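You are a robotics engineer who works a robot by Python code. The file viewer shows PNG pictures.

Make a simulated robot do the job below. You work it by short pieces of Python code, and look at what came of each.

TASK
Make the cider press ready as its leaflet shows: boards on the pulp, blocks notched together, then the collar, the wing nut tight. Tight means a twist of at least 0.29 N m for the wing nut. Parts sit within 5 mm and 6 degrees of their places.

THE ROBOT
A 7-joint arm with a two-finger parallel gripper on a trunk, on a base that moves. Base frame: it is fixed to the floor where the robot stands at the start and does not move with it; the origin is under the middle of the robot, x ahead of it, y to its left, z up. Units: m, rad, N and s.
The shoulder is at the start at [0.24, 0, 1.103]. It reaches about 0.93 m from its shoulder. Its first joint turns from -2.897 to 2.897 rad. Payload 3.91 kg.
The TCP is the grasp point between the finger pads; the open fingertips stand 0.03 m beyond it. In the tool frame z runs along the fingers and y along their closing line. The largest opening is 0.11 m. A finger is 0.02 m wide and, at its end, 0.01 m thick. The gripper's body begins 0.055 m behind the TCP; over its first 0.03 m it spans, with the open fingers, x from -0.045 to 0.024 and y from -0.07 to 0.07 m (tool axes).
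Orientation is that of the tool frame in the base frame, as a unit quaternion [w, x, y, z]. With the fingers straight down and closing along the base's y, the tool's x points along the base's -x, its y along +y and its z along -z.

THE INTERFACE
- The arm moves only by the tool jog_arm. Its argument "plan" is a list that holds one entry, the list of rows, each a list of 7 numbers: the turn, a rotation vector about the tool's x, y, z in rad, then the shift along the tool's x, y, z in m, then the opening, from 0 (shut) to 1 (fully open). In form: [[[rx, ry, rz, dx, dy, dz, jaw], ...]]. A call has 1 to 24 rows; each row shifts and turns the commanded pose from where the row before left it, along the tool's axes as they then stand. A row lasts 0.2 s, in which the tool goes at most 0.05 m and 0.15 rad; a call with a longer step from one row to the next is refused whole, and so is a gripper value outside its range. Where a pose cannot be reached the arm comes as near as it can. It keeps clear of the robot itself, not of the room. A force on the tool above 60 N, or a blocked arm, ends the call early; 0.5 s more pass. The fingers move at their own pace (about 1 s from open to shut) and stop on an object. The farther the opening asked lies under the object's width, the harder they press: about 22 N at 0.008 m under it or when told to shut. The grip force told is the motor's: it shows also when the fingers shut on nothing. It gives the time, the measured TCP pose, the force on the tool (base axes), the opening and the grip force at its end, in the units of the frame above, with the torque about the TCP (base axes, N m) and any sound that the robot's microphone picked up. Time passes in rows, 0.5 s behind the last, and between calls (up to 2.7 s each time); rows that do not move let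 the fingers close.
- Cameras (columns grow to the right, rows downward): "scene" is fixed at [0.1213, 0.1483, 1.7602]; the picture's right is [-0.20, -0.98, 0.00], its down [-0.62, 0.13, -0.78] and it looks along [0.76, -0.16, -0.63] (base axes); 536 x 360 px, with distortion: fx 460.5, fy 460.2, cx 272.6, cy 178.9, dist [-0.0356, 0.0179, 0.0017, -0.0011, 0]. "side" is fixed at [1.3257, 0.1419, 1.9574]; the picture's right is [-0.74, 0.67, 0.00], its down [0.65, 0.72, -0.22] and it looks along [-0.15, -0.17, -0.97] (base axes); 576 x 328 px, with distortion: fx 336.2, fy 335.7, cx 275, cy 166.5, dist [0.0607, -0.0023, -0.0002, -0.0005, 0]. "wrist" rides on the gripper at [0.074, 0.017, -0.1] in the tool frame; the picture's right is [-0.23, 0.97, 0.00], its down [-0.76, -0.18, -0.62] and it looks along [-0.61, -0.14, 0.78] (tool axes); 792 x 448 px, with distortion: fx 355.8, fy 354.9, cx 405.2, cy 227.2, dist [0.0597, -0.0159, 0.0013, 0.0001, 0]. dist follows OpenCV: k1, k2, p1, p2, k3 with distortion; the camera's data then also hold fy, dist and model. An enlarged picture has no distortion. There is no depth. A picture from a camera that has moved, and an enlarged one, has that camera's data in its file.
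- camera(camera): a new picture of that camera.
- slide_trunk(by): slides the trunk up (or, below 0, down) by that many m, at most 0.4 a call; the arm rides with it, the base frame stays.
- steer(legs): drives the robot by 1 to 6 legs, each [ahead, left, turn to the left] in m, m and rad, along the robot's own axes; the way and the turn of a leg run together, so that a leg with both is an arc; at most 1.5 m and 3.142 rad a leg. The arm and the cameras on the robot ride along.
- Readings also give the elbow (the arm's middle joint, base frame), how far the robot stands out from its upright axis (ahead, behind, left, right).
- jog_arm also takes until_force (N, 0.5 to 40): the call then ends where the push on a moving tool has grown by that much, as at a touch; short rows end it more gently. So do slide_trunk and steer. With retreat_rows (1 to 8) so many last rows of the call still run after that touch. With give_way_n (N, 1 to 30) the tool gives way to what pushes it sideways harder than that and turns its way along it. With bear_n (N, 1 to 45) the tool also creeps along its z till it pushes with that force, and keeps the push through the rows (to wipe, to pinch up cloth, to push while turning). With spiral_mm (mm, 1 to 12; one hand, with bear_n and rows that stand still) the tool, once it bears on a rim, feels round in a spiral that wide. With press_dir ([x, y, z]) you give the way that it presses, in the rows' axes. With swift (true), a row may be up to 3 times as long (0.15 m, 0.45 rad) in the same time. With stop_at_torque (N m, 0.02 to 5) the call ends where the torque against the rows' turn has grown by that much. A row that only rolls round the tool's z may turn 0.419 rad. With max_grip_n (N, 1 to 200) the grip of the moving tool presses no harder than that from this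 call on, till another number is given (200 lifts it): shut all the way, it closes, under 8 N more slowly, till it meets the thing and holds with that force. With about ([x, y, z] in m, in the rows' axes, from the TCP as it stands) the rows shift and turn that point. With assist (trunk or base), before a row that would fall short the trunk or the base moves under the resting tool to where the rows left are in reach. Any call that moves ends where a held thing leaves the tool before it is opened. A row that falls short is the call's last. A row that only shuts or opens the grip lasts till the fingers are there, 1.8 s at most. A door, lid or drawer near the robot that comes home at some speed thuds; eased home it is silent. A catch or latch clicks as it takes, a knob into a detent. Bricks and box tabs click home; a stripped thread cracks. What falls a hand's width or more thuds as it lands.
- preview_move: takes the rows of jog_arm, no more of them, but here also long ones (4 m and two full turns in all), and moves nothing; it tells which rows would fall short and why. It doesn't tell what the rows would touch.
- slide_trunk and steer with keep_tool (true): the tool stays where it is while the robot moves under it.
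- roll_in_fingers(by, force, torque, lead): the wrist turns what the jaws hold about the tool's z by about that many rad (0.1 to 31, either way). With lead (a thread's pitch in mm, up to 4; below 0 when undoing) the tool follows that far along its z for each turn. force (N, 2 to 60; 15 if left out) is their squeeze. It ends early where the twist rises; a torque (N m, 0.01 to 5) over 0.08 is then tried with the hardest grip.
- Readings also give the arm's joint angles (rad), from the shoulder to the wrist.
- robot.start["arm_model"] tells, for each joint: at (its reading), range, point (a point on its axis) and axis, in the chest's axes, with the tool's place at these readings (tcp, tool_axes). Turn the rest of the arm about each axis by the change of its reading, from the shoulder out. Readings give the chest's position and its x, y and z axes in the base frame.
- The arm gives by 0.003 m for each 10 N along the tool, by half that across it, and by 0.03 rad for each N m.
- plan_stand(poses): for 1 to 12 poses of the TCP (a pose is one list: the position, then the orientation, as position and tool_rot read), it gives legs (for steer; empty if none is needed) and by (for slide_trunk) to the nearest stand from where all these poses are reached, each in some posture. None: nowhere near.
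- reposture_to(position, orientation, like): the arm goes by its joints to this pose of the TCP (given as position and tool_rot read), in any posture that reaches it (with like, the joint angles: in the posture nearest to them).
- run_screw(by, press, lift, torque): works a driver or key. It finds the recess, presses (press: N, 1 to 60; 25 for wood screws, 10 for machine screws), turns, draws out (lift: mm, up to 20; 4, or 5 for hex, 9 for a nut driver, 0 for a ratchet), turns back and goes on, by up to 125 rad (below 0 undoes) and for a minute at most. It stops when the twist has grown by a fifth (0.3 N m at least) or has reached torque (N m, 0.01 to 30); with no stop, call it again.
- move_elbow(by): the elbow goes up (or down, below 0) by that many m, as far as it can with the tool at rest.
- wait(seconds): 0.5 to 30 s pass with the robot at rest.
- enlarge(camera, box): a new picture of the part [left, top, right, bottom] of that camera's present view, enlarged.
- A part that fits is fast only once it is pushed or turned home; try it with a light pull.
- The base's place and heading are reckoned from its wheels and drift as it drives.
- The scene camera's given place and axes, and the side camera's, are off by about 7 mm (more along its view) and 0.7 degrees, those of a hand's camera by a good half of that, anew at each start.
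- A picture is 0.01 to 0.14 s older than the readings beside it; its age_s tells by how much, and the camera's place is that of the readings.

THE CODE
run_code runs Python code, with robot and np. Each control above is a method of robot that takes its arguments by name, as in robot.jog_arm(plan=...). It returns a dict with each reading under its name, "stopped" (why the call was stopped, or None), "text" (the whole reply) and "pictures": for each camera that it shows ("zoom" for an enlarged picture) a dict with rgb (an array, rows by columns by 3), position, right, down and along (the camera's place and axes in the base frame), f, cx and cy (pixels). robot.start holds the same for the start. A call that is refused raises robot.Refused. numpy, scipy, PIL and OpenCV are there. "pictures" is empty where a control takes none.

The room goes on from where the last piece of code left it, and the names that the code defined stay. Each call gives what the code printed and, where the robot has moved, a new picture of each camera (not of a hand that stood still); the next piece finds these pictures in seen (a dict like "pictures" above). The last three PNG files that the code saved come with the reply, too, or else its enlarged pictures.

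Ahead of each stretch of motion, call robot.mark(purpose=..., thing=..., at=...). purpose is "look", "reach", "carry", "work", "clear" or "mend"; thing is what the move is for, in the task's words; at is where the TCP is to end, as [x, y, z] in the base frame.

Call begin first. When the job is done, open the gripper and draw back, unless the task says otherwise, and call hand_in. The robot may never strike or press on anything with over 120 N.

Request:
begin()

```text
The code runs in /workdir/runs/start0.
time_s: 0.0
position: [0.5304, 0.2991, 1.058]
tool_rot: [0.0, 0.0, 1.0, 0.0]
contact_force: [-0.2, -0.1, -0.4]
ft_torque: [-0.01, -0.03, 0.05]
grip_width: 0.1099
finger_force: 0.1
joint angles: [-1.789, 1.641, 1.18, 2.007, 1.333, 1.892, 2.869]
elbow: [0.1942, 0.3581, 1.1422]
trunk travel left (down, up): [-0.618, 0.064]
robot x, y, heading: [-0.0014, -0.0006, 0.002]
stands out: [0.575, 0.34, 0.42, 0.34]
chest position: [0.1396, 0.0002, 1.1026]
chest axes: [[1.0, 0.0, 0.0], [0.0, 1.0, 0.0], [0.0, 0.0, 1.0]]
at 0 s; pictures: scene, wrist, side
```

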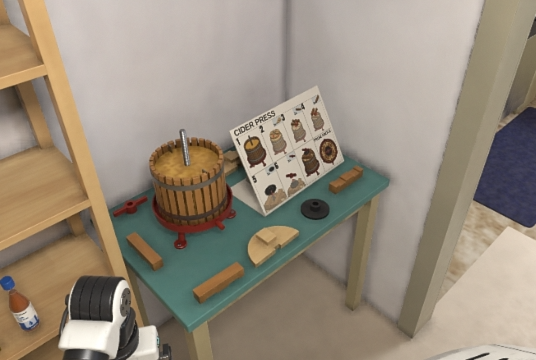

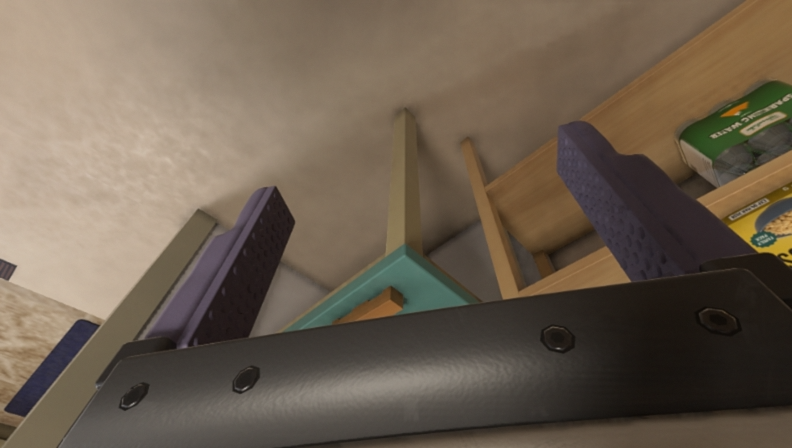

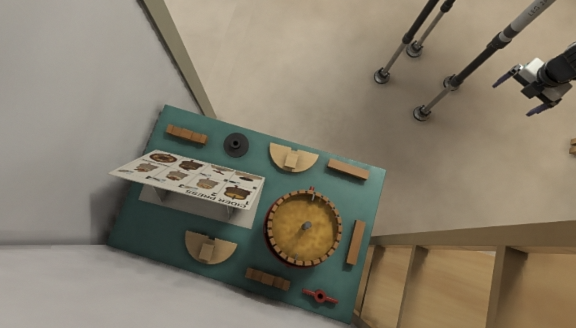

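```python
from PIL import Image
import cv2
print(robot.start.keys())
print(robot.start['arm_model'])
for k,v in robot.start['pictures'].items():
    print(k,{a:b for a,b in v.items() if a!='rgb'})
r=robot.enlarge(camera='scene',box=[220,80,355,220])
print(r['text'])
z1=r['pictures']['zoom']; print(z1['rgb'].shape)
r=robot.enlarge(camera='scene',box=[100,110,260,270]); z2=r['pictures']['zoom']
r=robot.enlarge(camera='side',box=[160,110,390,320]); z3=r['pictures']['zoom']
```

```text
dict_keys(['stopped', 'text', 'time_s', 'position', 'tool_rot', 'contact_force', 'ft_torque', 'grip_width', 'finger_force', 'joint angles', 'elbow', 'trunk travel left (down, up)', 'robot x, y, heading', 'stands out', 'chest position', 'chest axes', 'pictures', 'arm_model'])
{'at': [-1.78826, 1.63991, 1.17984, 2.00765, 1.33326, 1.89141, 2.87002], 'range': [[-2.86234, 2.86234], [-1.15192, 2.16421], [-2.56563, 2.56563], [0.03491, 2.56563], [-2.86234, 2.86234], [-2.00713, 2.00713], [-3.00197, 3.00197]], 'point': [[0.1, 0.0, 0.1], [0.1, 0.0, 0.0], [0.0767, 0.1052, 0.0075], [0.0545, 0.3568, 0.0383], [0.1665, 0.3612, 0.0825], [0.3903, 0.2989, 0.1596], [0.3903, 0.2989, 0.0896]], 'axis': [[0.0, 0.0, -1.0], [0.9764, 0.2158, 0.0], [-0.2153, 0.9741, 0.0691], [0.3583, 0.1446, -0.9224], [0.9142, -0.2546, 0.3152], [0.2683, 0.9633, 0.0001], [0.0, 0.0001, -1.0]], 'slides': [False, False, False, False, False, False, False], 'tcp': [0.3903, 0.2989, -0.0454], 'tool_axes': [[-1.0, 0.0, 0.0], [0.0, 1.0, 0.0001], [0.0, 0.0001, -1.0]]}
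scene {'position': array([0.1213, 0.1483, 1.7602]), 'right': array([-0.2031, -0.9792,  0.    ]), 'down': array([-0.6158,  0.1277, -0.7775]), 'along': array([ 0.7613, -0.1579, -0.6289]), 'f': 460.5, 'cx': 272.6, 'cy': 178.9, 'fy': 460.2, 'dist': array([-0.0356,  0.0179,  0.0017, -0.0011,  0.    ]), 'model': 'radial', 'age_s': 0.056}
wrist {'position': array([0.4565, 0.3158, 1.1572]), 'right': array([2.266e-01, 9.739e-01, 5.000e-04]), 'down': array([ 0.7612, -0.1774,  0.6238]), 'along': array([ 0.6076, -0.1409, -0.7816]), 'f': 355.8, 'cx': 405.2, 'cy': 227.2, 'fy': 354.9, 'dist': array([ 0.0597, -0.0159,  0.0013,  0.0001,  0.    ]), 'model': 'radial', 'age_s': 0.021}
side {'position': array([1.3257, 0.1419, 1.9574]), 'right': array([-0.7437,  0.6685,  0.    ]), 'down': array([ 0.6517,  0.725 , -0.2229]), 'along': array([-0.149 , -0.1658, -0.9748]), 'f': 336.2, 'cx': 275.0, 'cy': 166.5, 'fy': 335.7, 'dist': array([ 0.0607, -0.0023, -0.0002, -0.0005,  0.    ]), 'model': 'radial', 'age_s': 0.079}
2.54 times; it has an f, cx and cy of its own
(357, 536, 3)
at 0 s; pictures: 002_zoom.png, 003_zoom.png, 004_zoom.png
```

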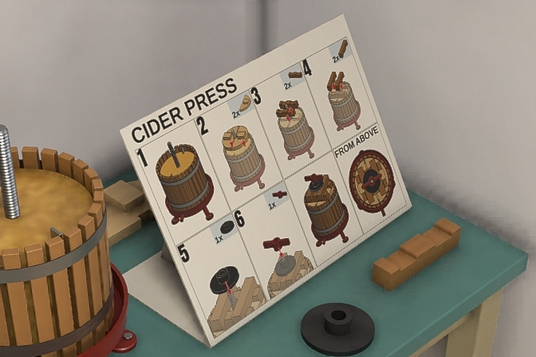

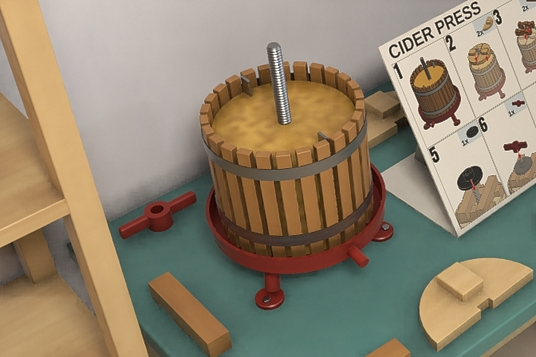

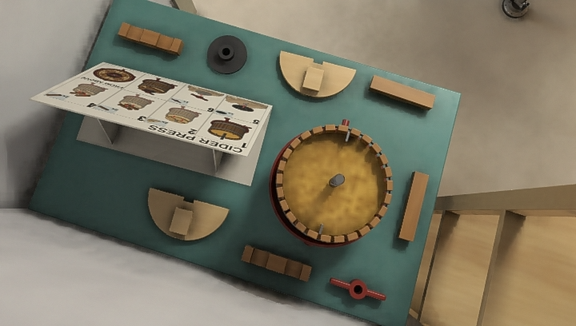

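```python
def zoom(cam,box,name=None,scale=2):
    r=robot.enlarge(camera=cam,box=box); z=r['pictures']['zoom']
    if name:
        im=Image.fromarray(z['rgb']); im=im.resize((im.width*scale,im.height*scale),Image.LANCZOS); im.save(name)
    return z
a=zoom('scene',[232,115,292,175],'a.png')
b=zoom('scene',[275,88,345,148],'b.png')
c=zoom('scene',[290,128,350,188],'c.png')
```

```text
at 0 s; pictures: a.png, b.png, c.png
```

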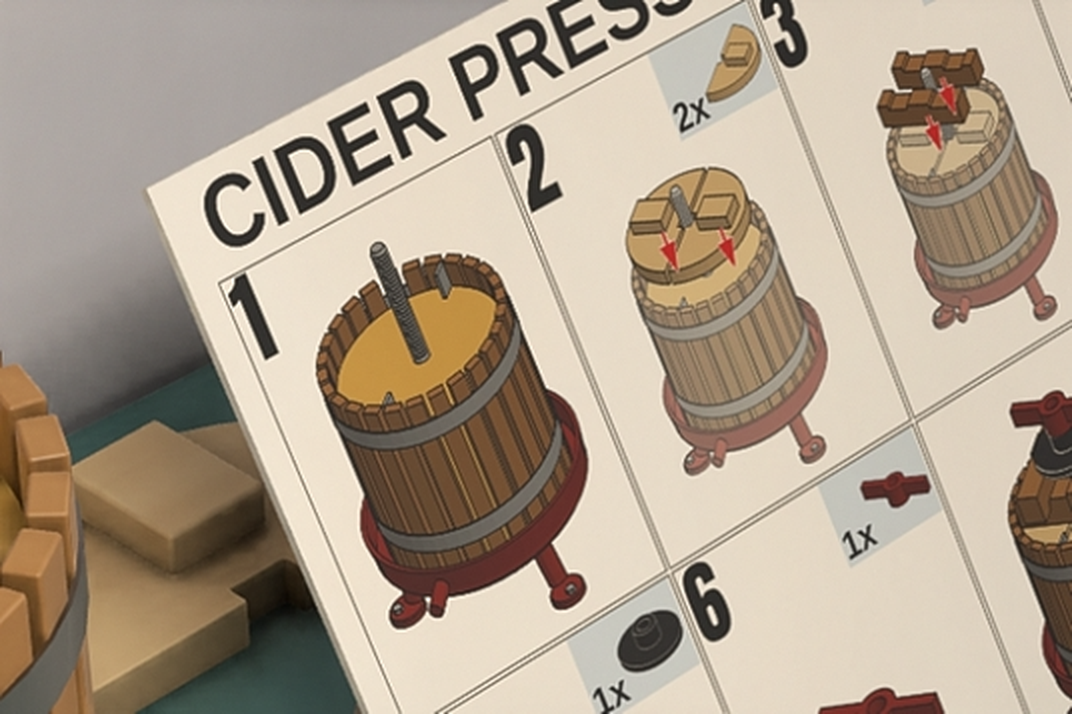

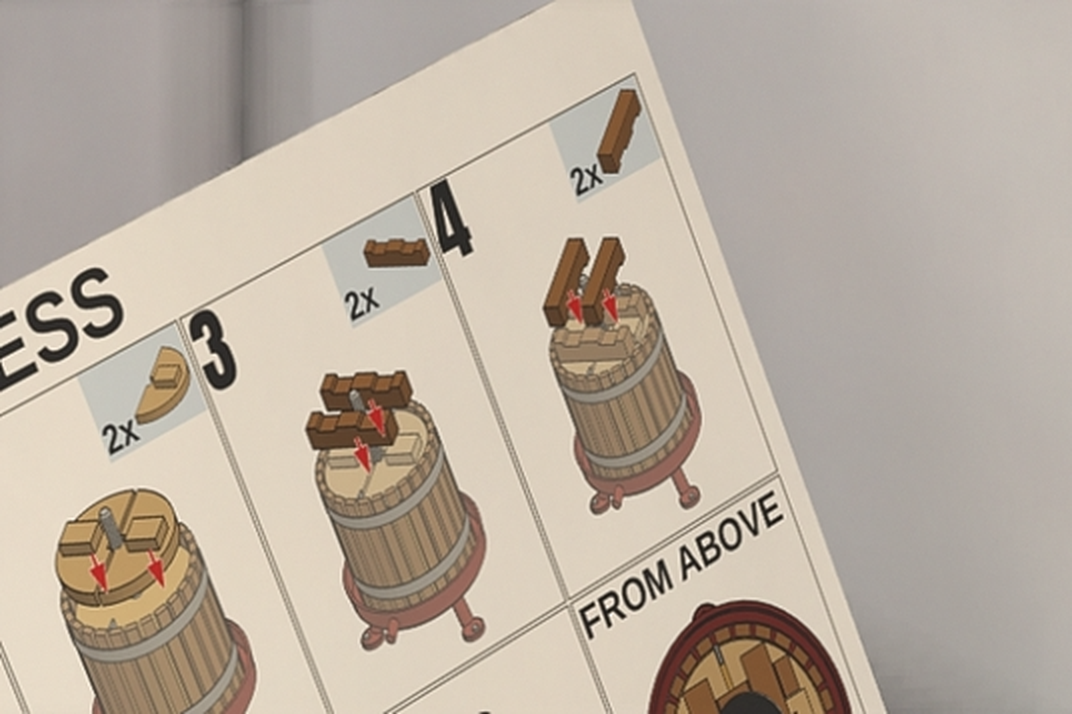

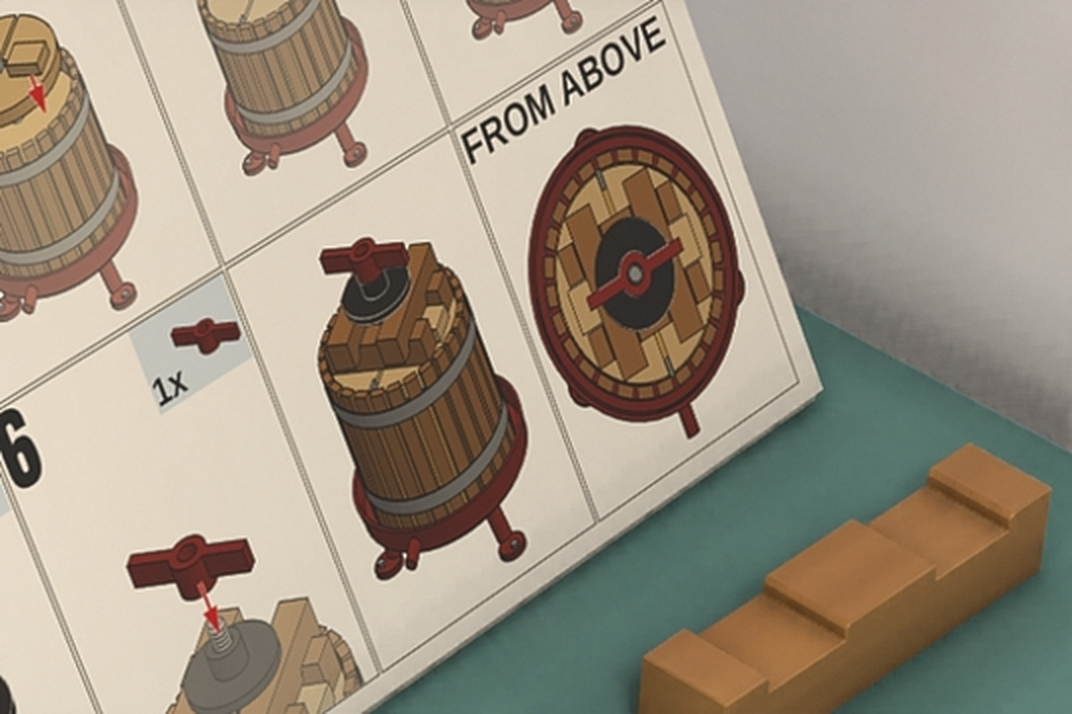

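```python
def ray(c,u,v):
    f=c['f']; fy=c.get('fy',f)
    if 'dist' in c and c['dist'] is not None and np.any(c['dist']):
        K=np.array([[f,0,c['cx']],[0,fy,c['cy']],[0,0,1.]])
        p=cv2.undistortPoints(np.array([[[u,v]]],float),K,np.array(c['dist'],float))[0,0]
    else: p=np.array([(u-c['cx'])/f,(v-c['cy'])/fy])
    d=np.array(c['along'])+p[0]*np.array(c['right'])+p[1]*np.array(c['down'])
    return np.array(c['position'],float),d/np.linalg.norm(d)
def proj(c,P):
    P=np.atleast_2d(np.array(P,float))-np.array(c['position'])
    X=np.stack([P@c['right'],P@c['down'],P@c['along']],1)
    x=X[:,0]/X[:,2]; y=X[:,1]/X[:,2]
    if 'dist' in c and c['dist'] is not None and np.any(c['dist']):
        k1,k2,p1,p2,k3=c['dist']; r2=x*x+y*y; s=1+k1*r2+k2*r2**2+k3*r2**3
        x,y=x*s+2*p1*x*y+p2*(r2+2*x*x), y*s+p1*(r2+2*y*y)+2*p2*x*y
    return np.stack([c['f']*x+c['cx'],c.get('fy',c['f'])*y+c['cy']],1)
def onz(c,u,v,z):
    o,d=ray(c,u,v); return o+d*(z-o[2])/d[2]
def tri(*obs):
    A=np.zeros((3,3));b=np.zeros(3);L=[]
    for c,u,v in obs:
        o,d=ray(c,u,v); M=np.eye(3)-np.outer(d,d); A+=M;b+=M@o;L.append((o,M))
    p=np.linalg.solve(A,b)
    return p,[float(np.linalg.norm(M@(p-o))) for o,M in L]
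np.set_printoptions(precision=4,suppress=True)
print({k:v for k,v in z1.items() if k!='rgb'})
print({k:v for k,v in a.items() if k!='rgb'})
corn=np.array([[120,130],[343,14],[412,206],[211,344]],float)
W,H=2000,1400
d=zoom('scene',[250,155,310,215]); e=zoom('scene',[265,125,325,185])
out=np.zeros((H,W,3),np.uint8)
for zz in [e,a,b,d,c]:
    pts=np.array([proj(zz,sum(ray(z1,*p)))[0] for p in corn],np.float32)
    Hm=cv2.getPerspectiveTransform(pts,np.array([[0,0],[W,0],[W,H],[0,H]],np.float32))
    w=cv2.warpPerspective(zz['rgb'],Hm,(W,H),flags=cv2.INTER_CUBIC)
    m=cv2.warpPerspective(np.ones(zz['rgb'].shape[:2],np.uint8),Hm,(W,H),flags=cv2.INTER_NEAREST)
    m=cv2.erode(m,np.ones((15,15),np.uint8))
    out[m>0]=w[m>0]
Image.fromarray(out).save('leaf.png')
```

```text
{'position': array([0.1213, 0.1483, 1.7602]), 'right': array([-0.2031, -0.9792,  0.    ]), 'down': array([-0.6158,  0.1277, -0.7775]), 'along': array([ 0.7613, -0.1579, -0.6289]), 'f': 1170.5, 'cx': 229.7, 'cy': 252.7, 'age_s': 0.056}
{'position': array([0.1213, 0.1483, 1.7602]), 'right': array([-0.2031, -0.9792,  0.    ]), 'down': array([-0.6158,  0.1277, -0.7775]), 'along': array([ 0.7613, -0.1579, -0.6289]), 'f': 2735.0, 'cx': 331.0, 'cy': 380.2, 'age_s': 0.056}
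at 0 s; pictures: leaf.png
```

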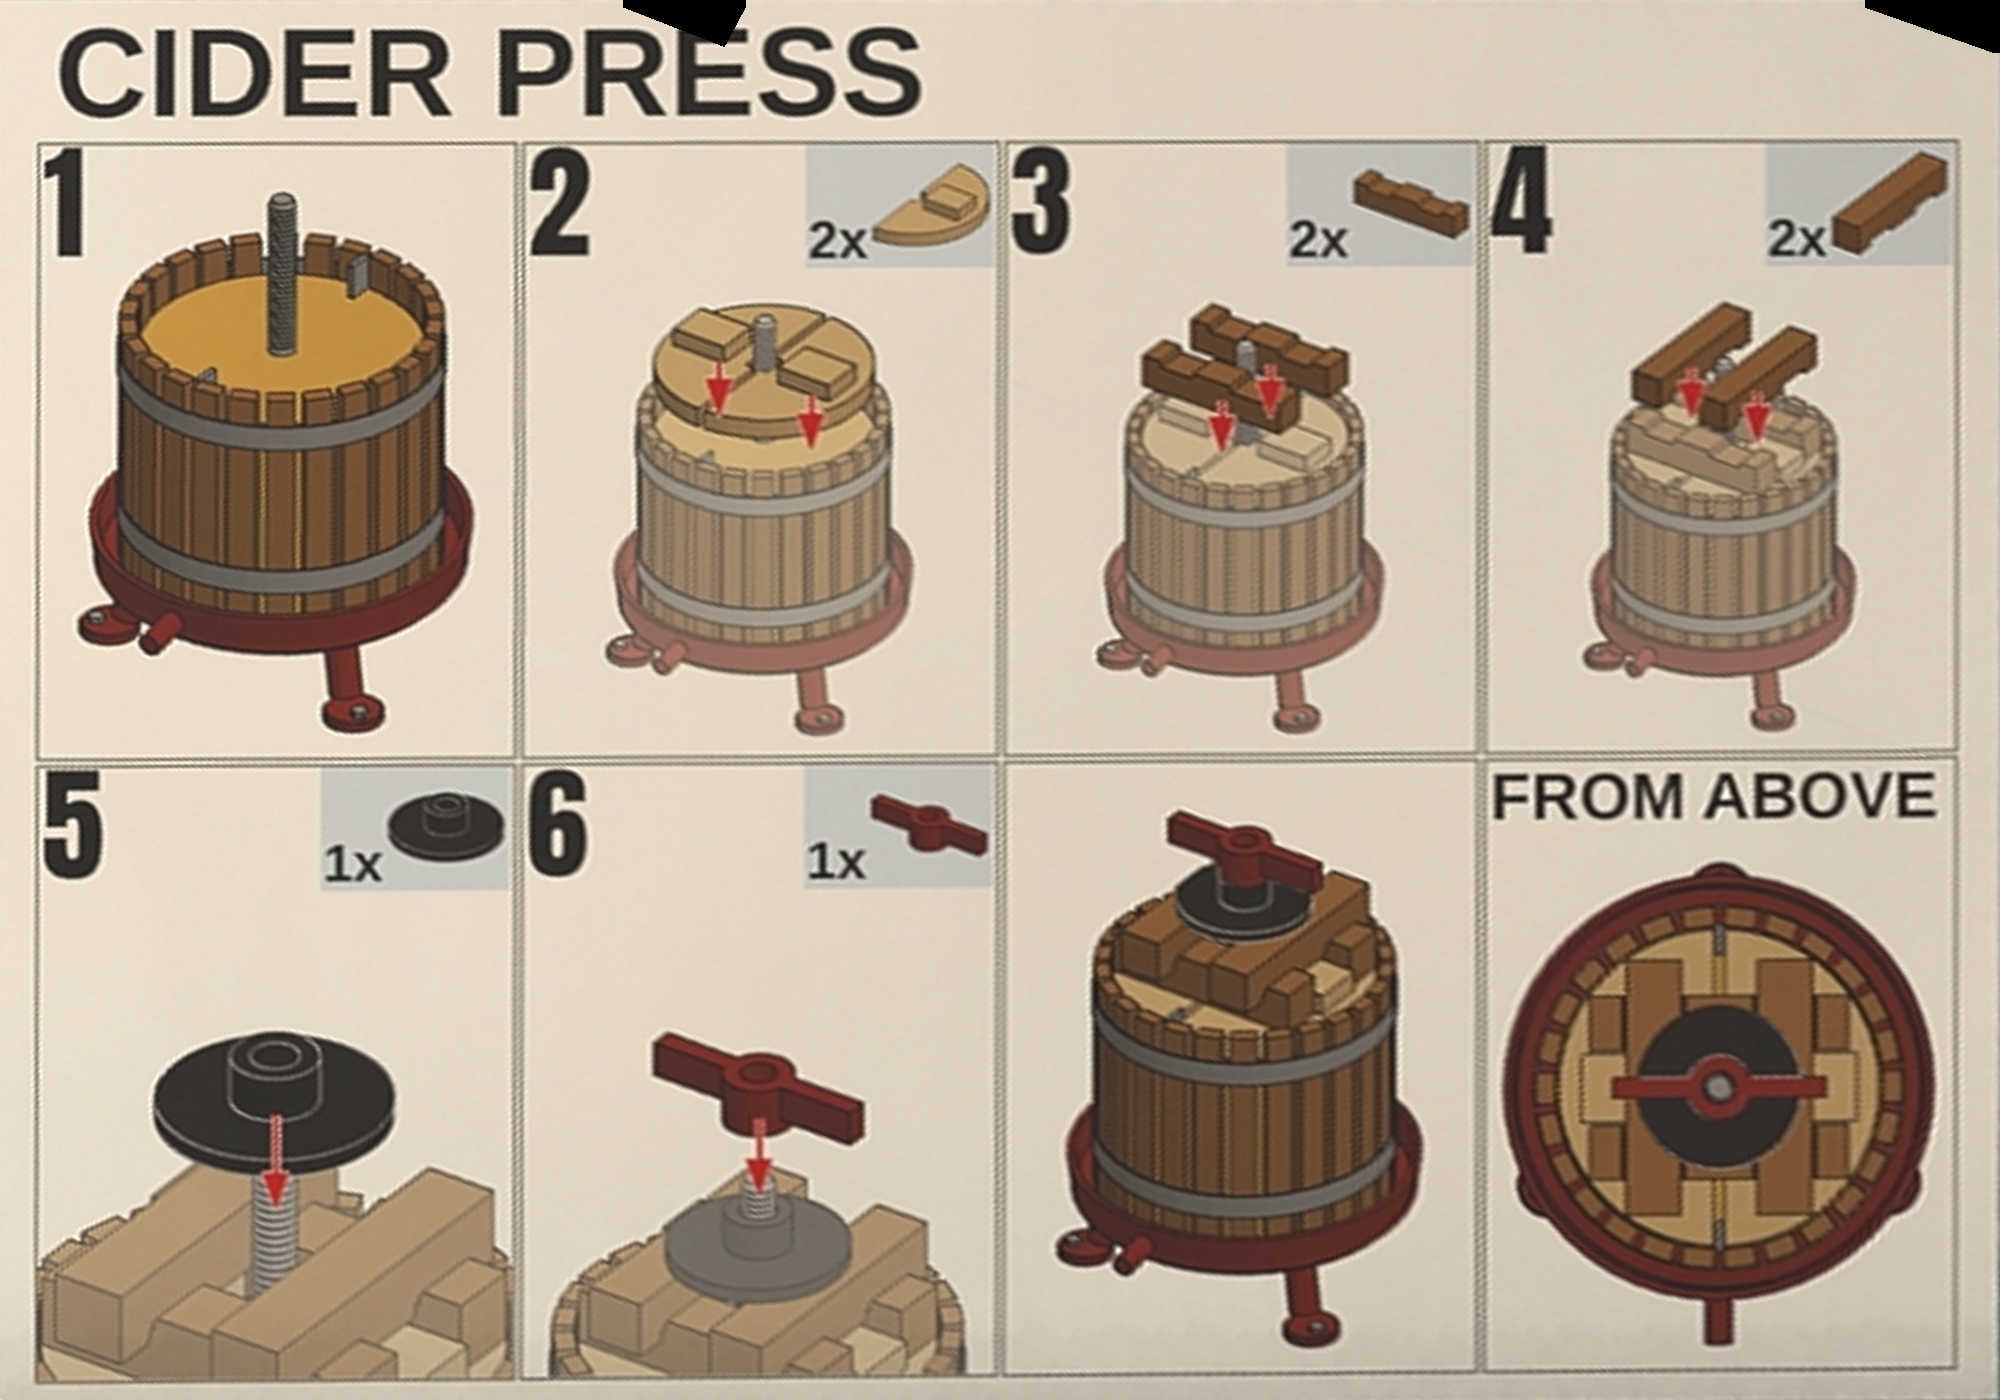

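```python
Image.fromarray(out[840:1370,1480:1960]).resize((1440,1590),Image.LANCZOS).save('a.png')
sP=zoom('scene',[143,124,233,190],'b.png',3)
tP=zoom('side',[255,183,355,270],'c.png',3)
print({k:v for k,v in tP.items() if k!='rgb'})
```

```text
{'position': array([1.3257, 0.1419, 1.9574]), 'right': array([-0.7437,  0.6685,  0.    ]), 'down': array([ 0.6517,  0.725 , -0.2229]), 'along': array([-0.149 , -0.1658, -0.9748]), 'f': 1268.3, 'cx': 175.3, 'cy': -62.4, 'age_s': 0.079}
at 0 s; pictures: a.png, b.png, c.png
```

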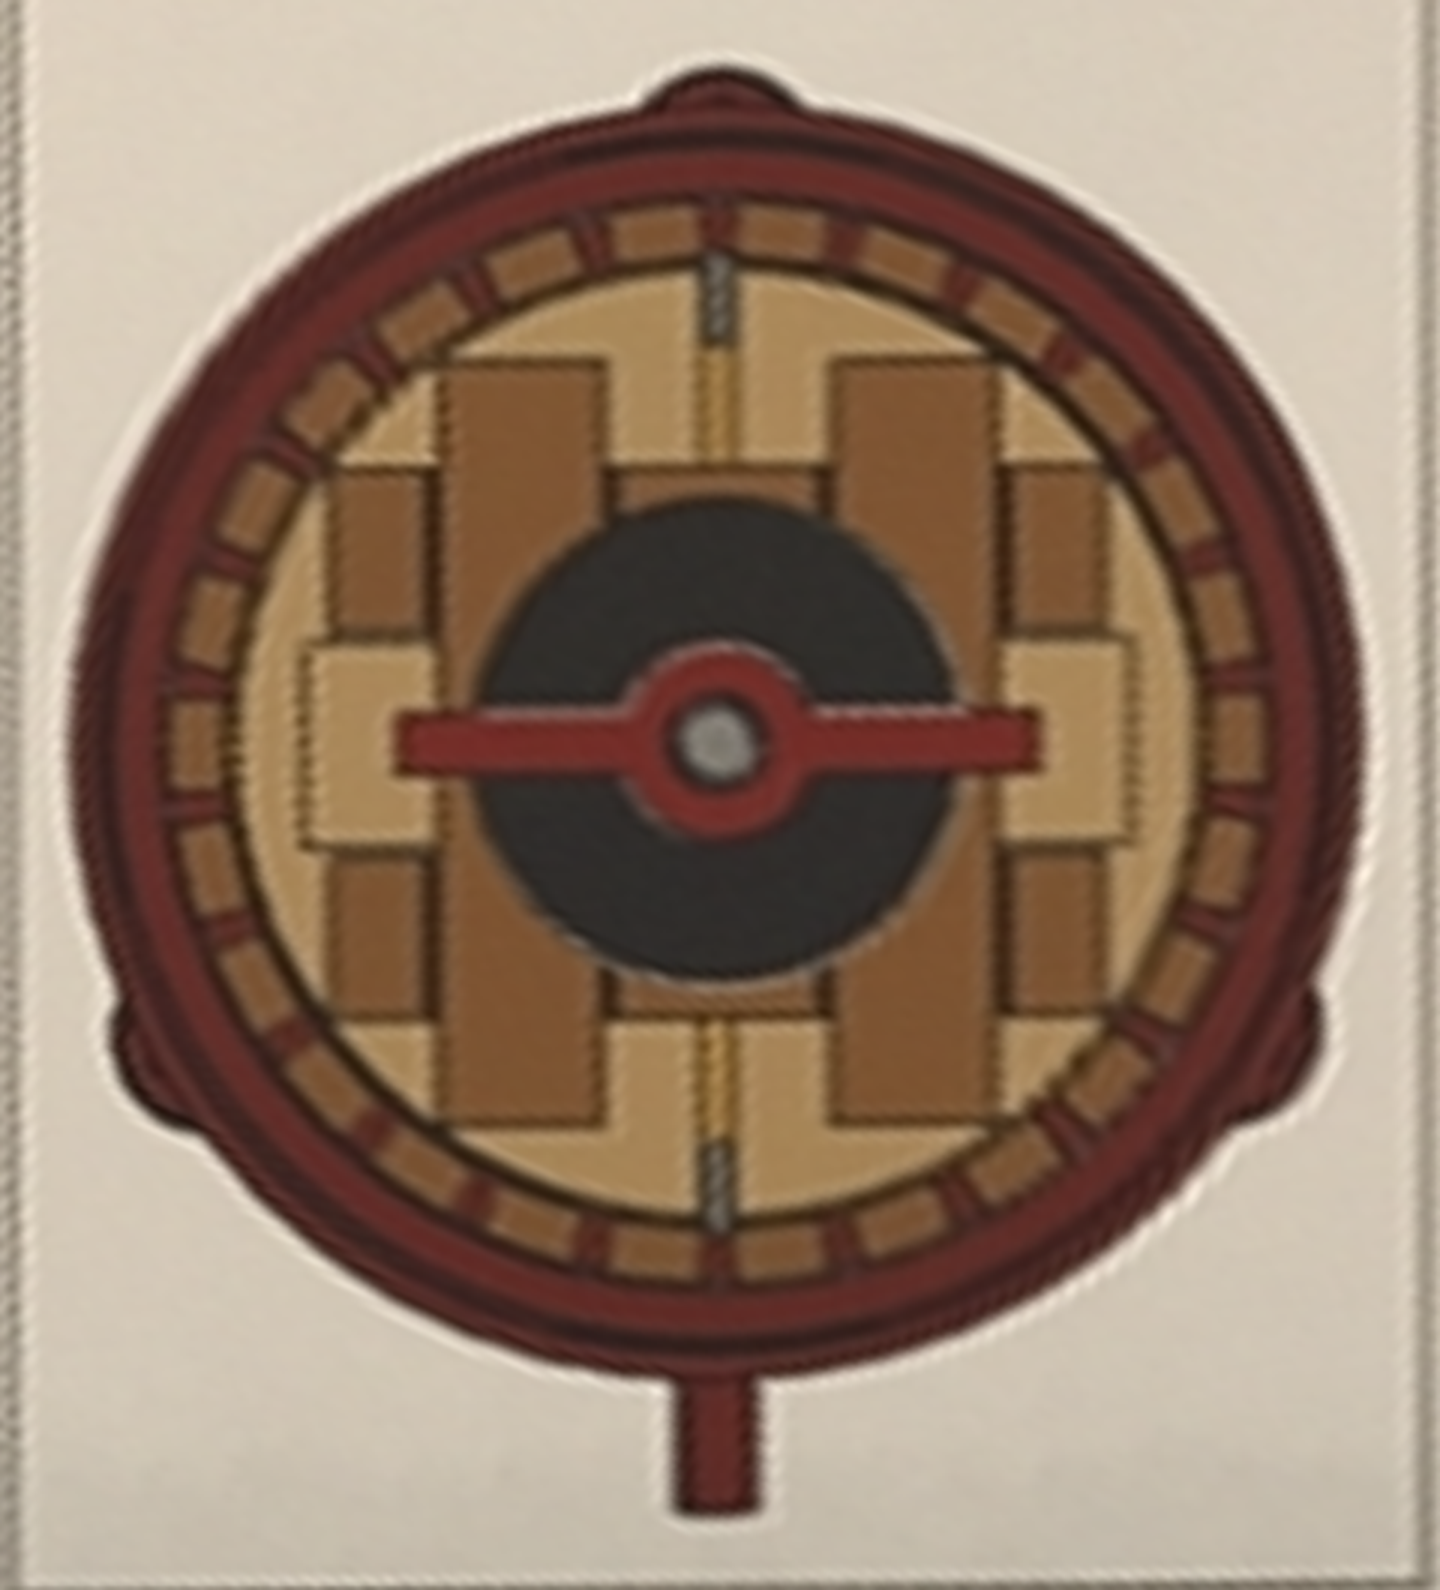

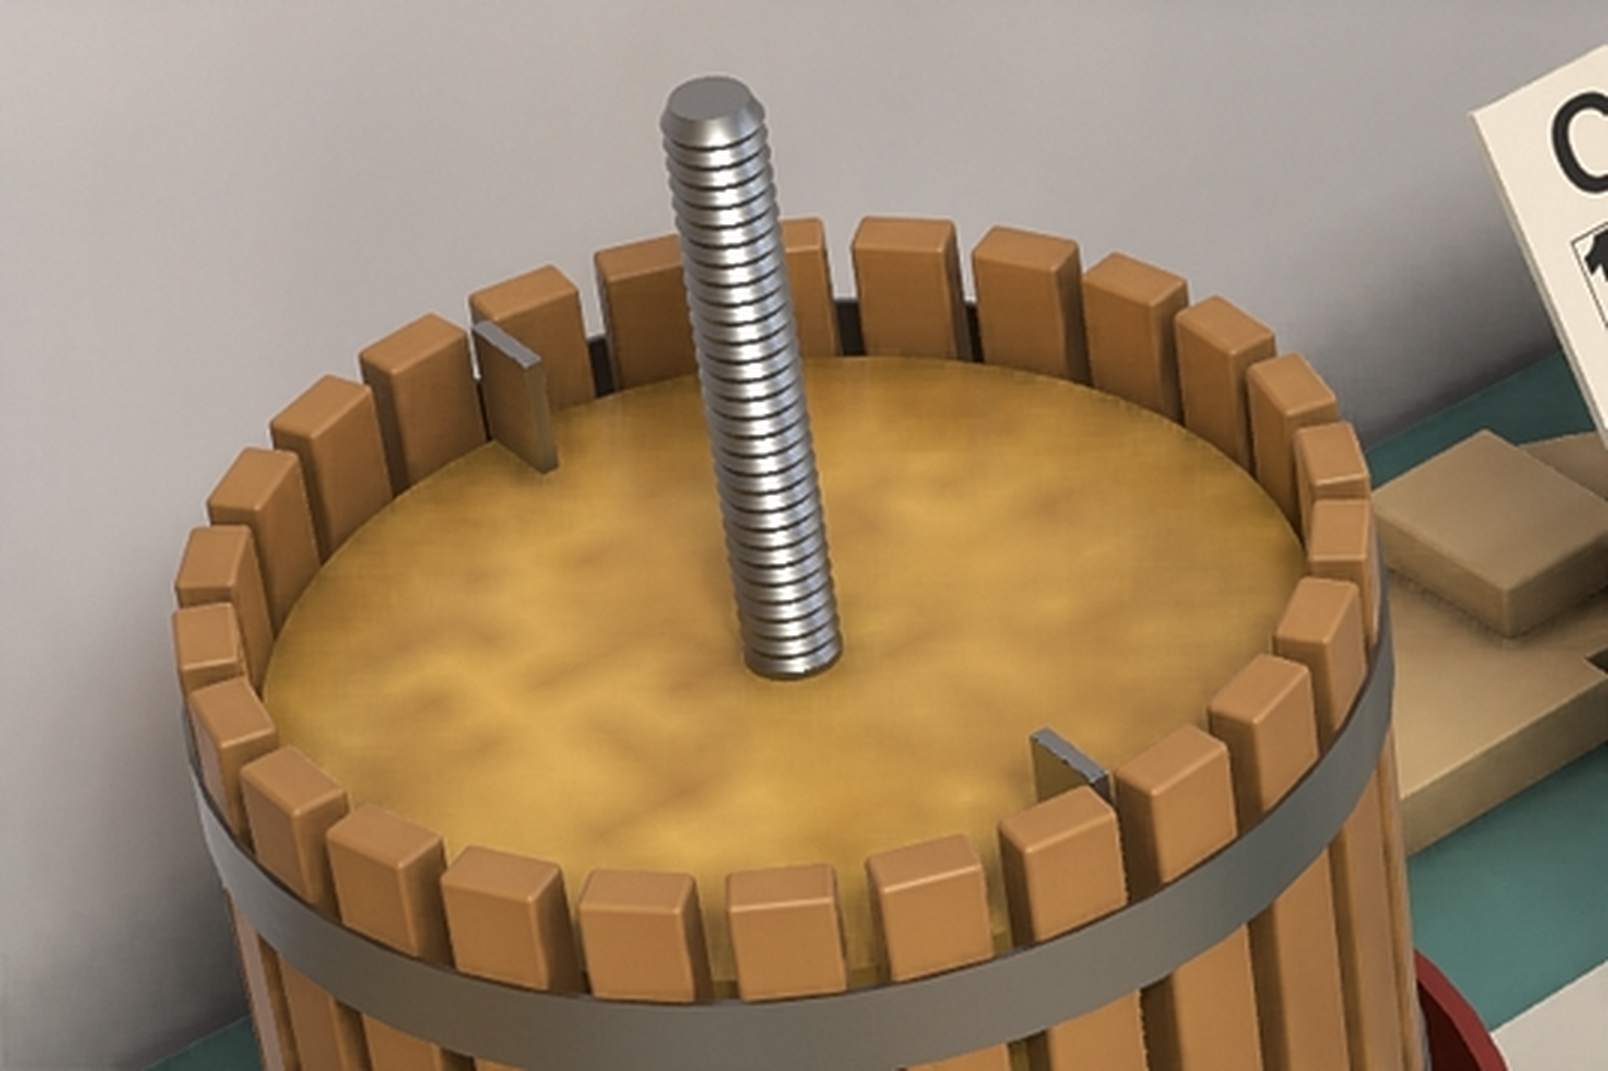

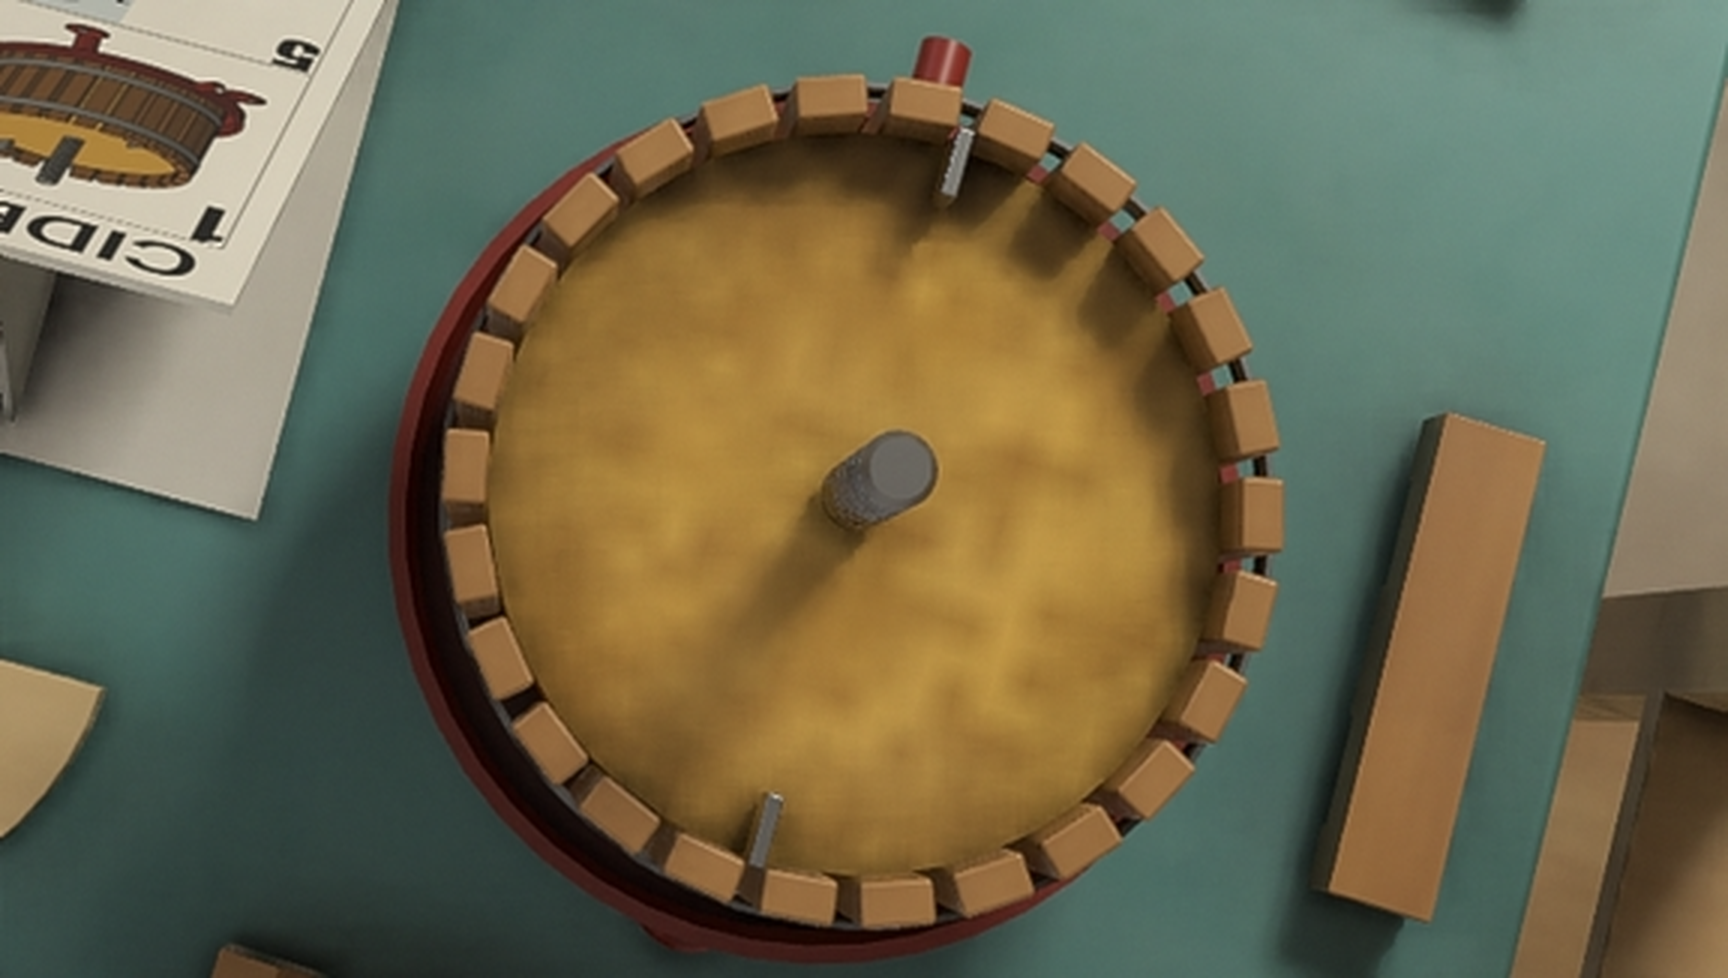

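```python
tA=zoom('side',[266,135,376,190],'a.png',3)
tB=zoom('side',[238,260,346,315],'b.png',3)
tC=zoom('side',[158,115,256,165],'c.png',3)
```

```text
at 0 s; pictures: a.png, b.png, c.png
```

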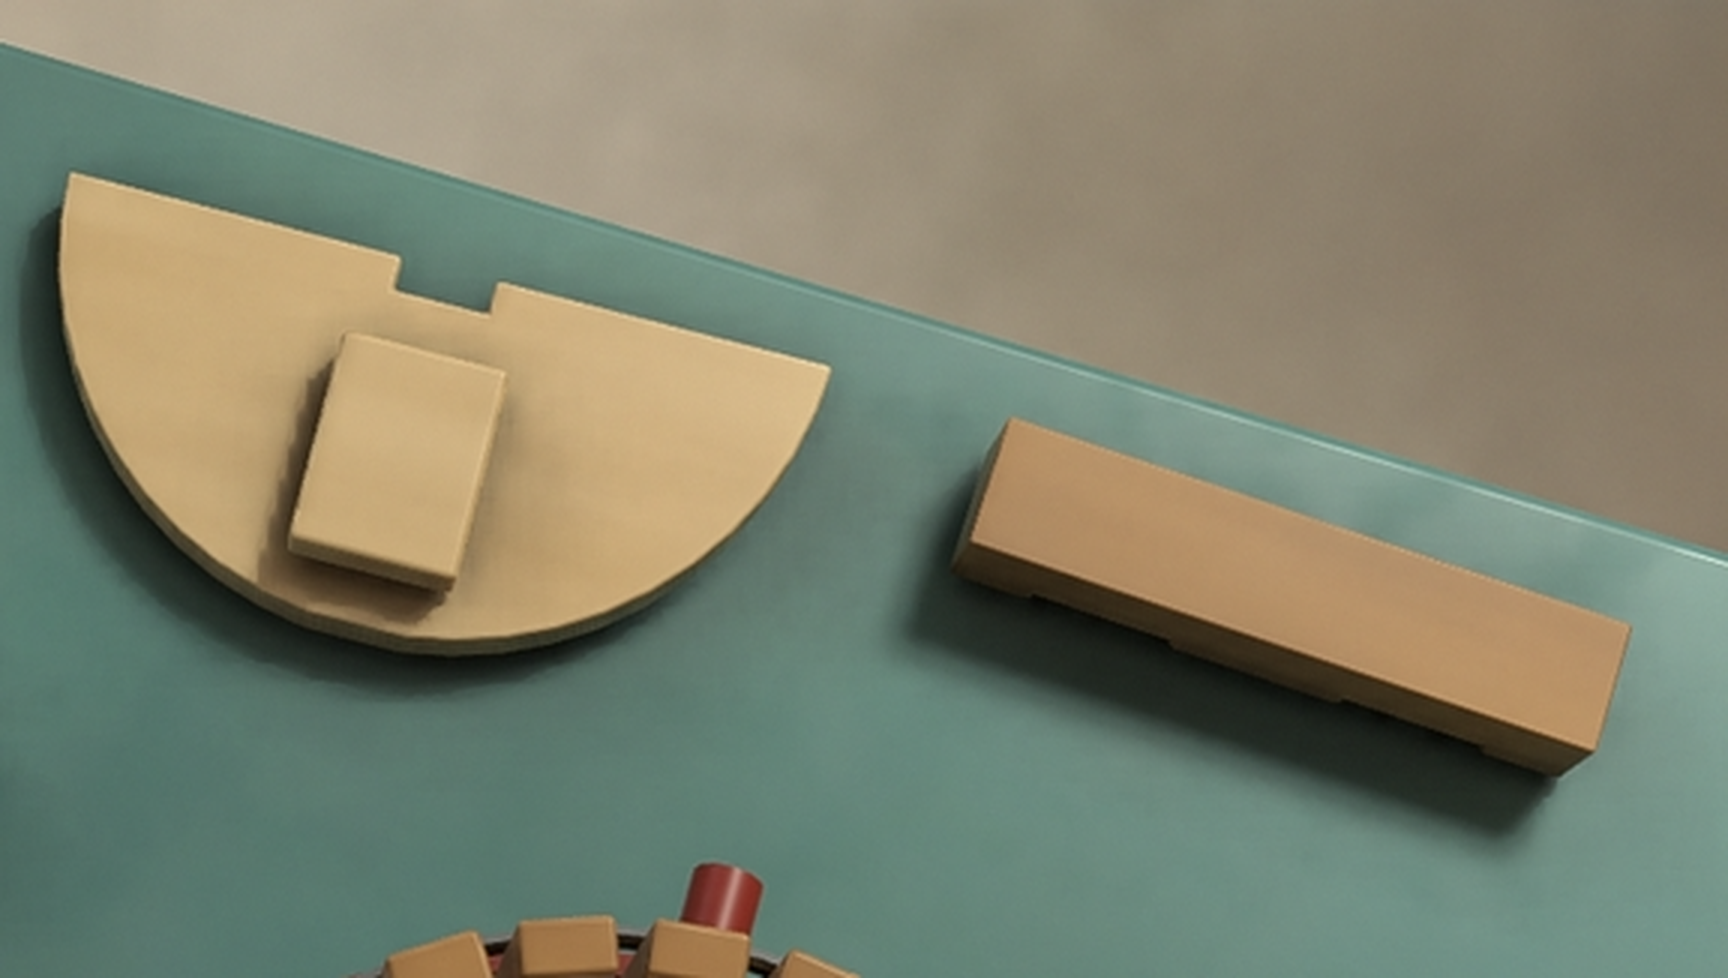

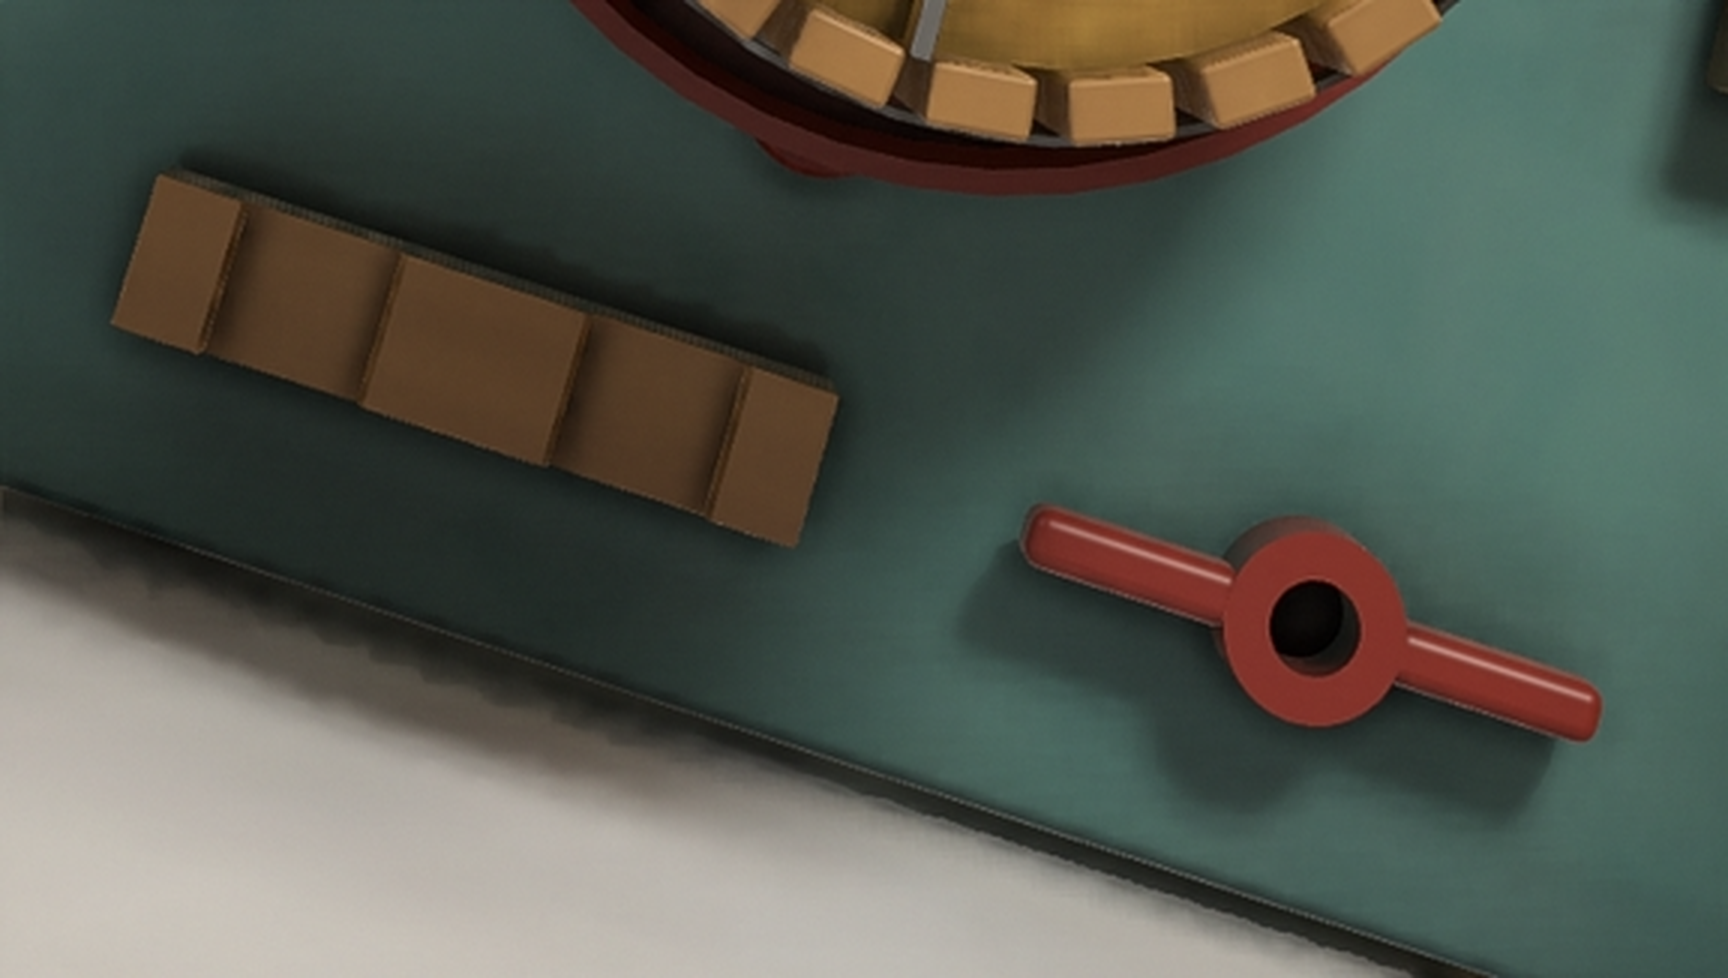

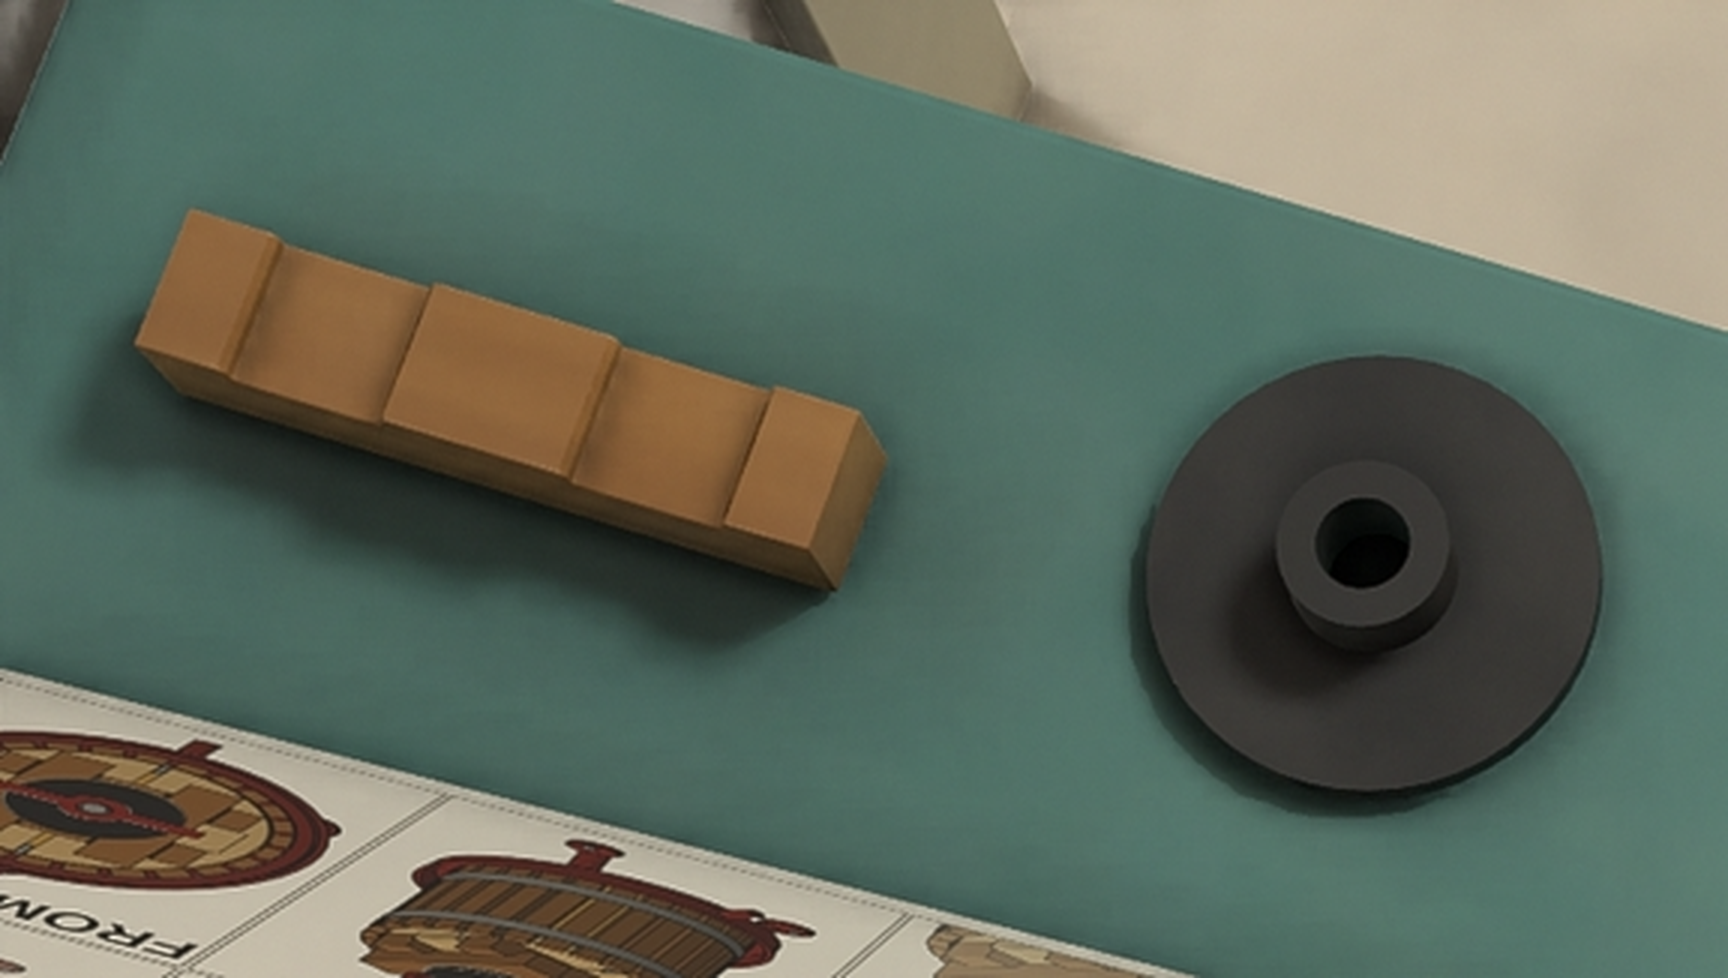

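```python
sA=zoom('scene',[230,213,320,273],'a.png',3)
sB=zoom('scene',[175,252,265,312],'b.png',3)
sC=zoom('scene',[285,163,375,223],'c.png',3)
```

```text
at 0 s; pictures: a.png, b.png, c.png
```

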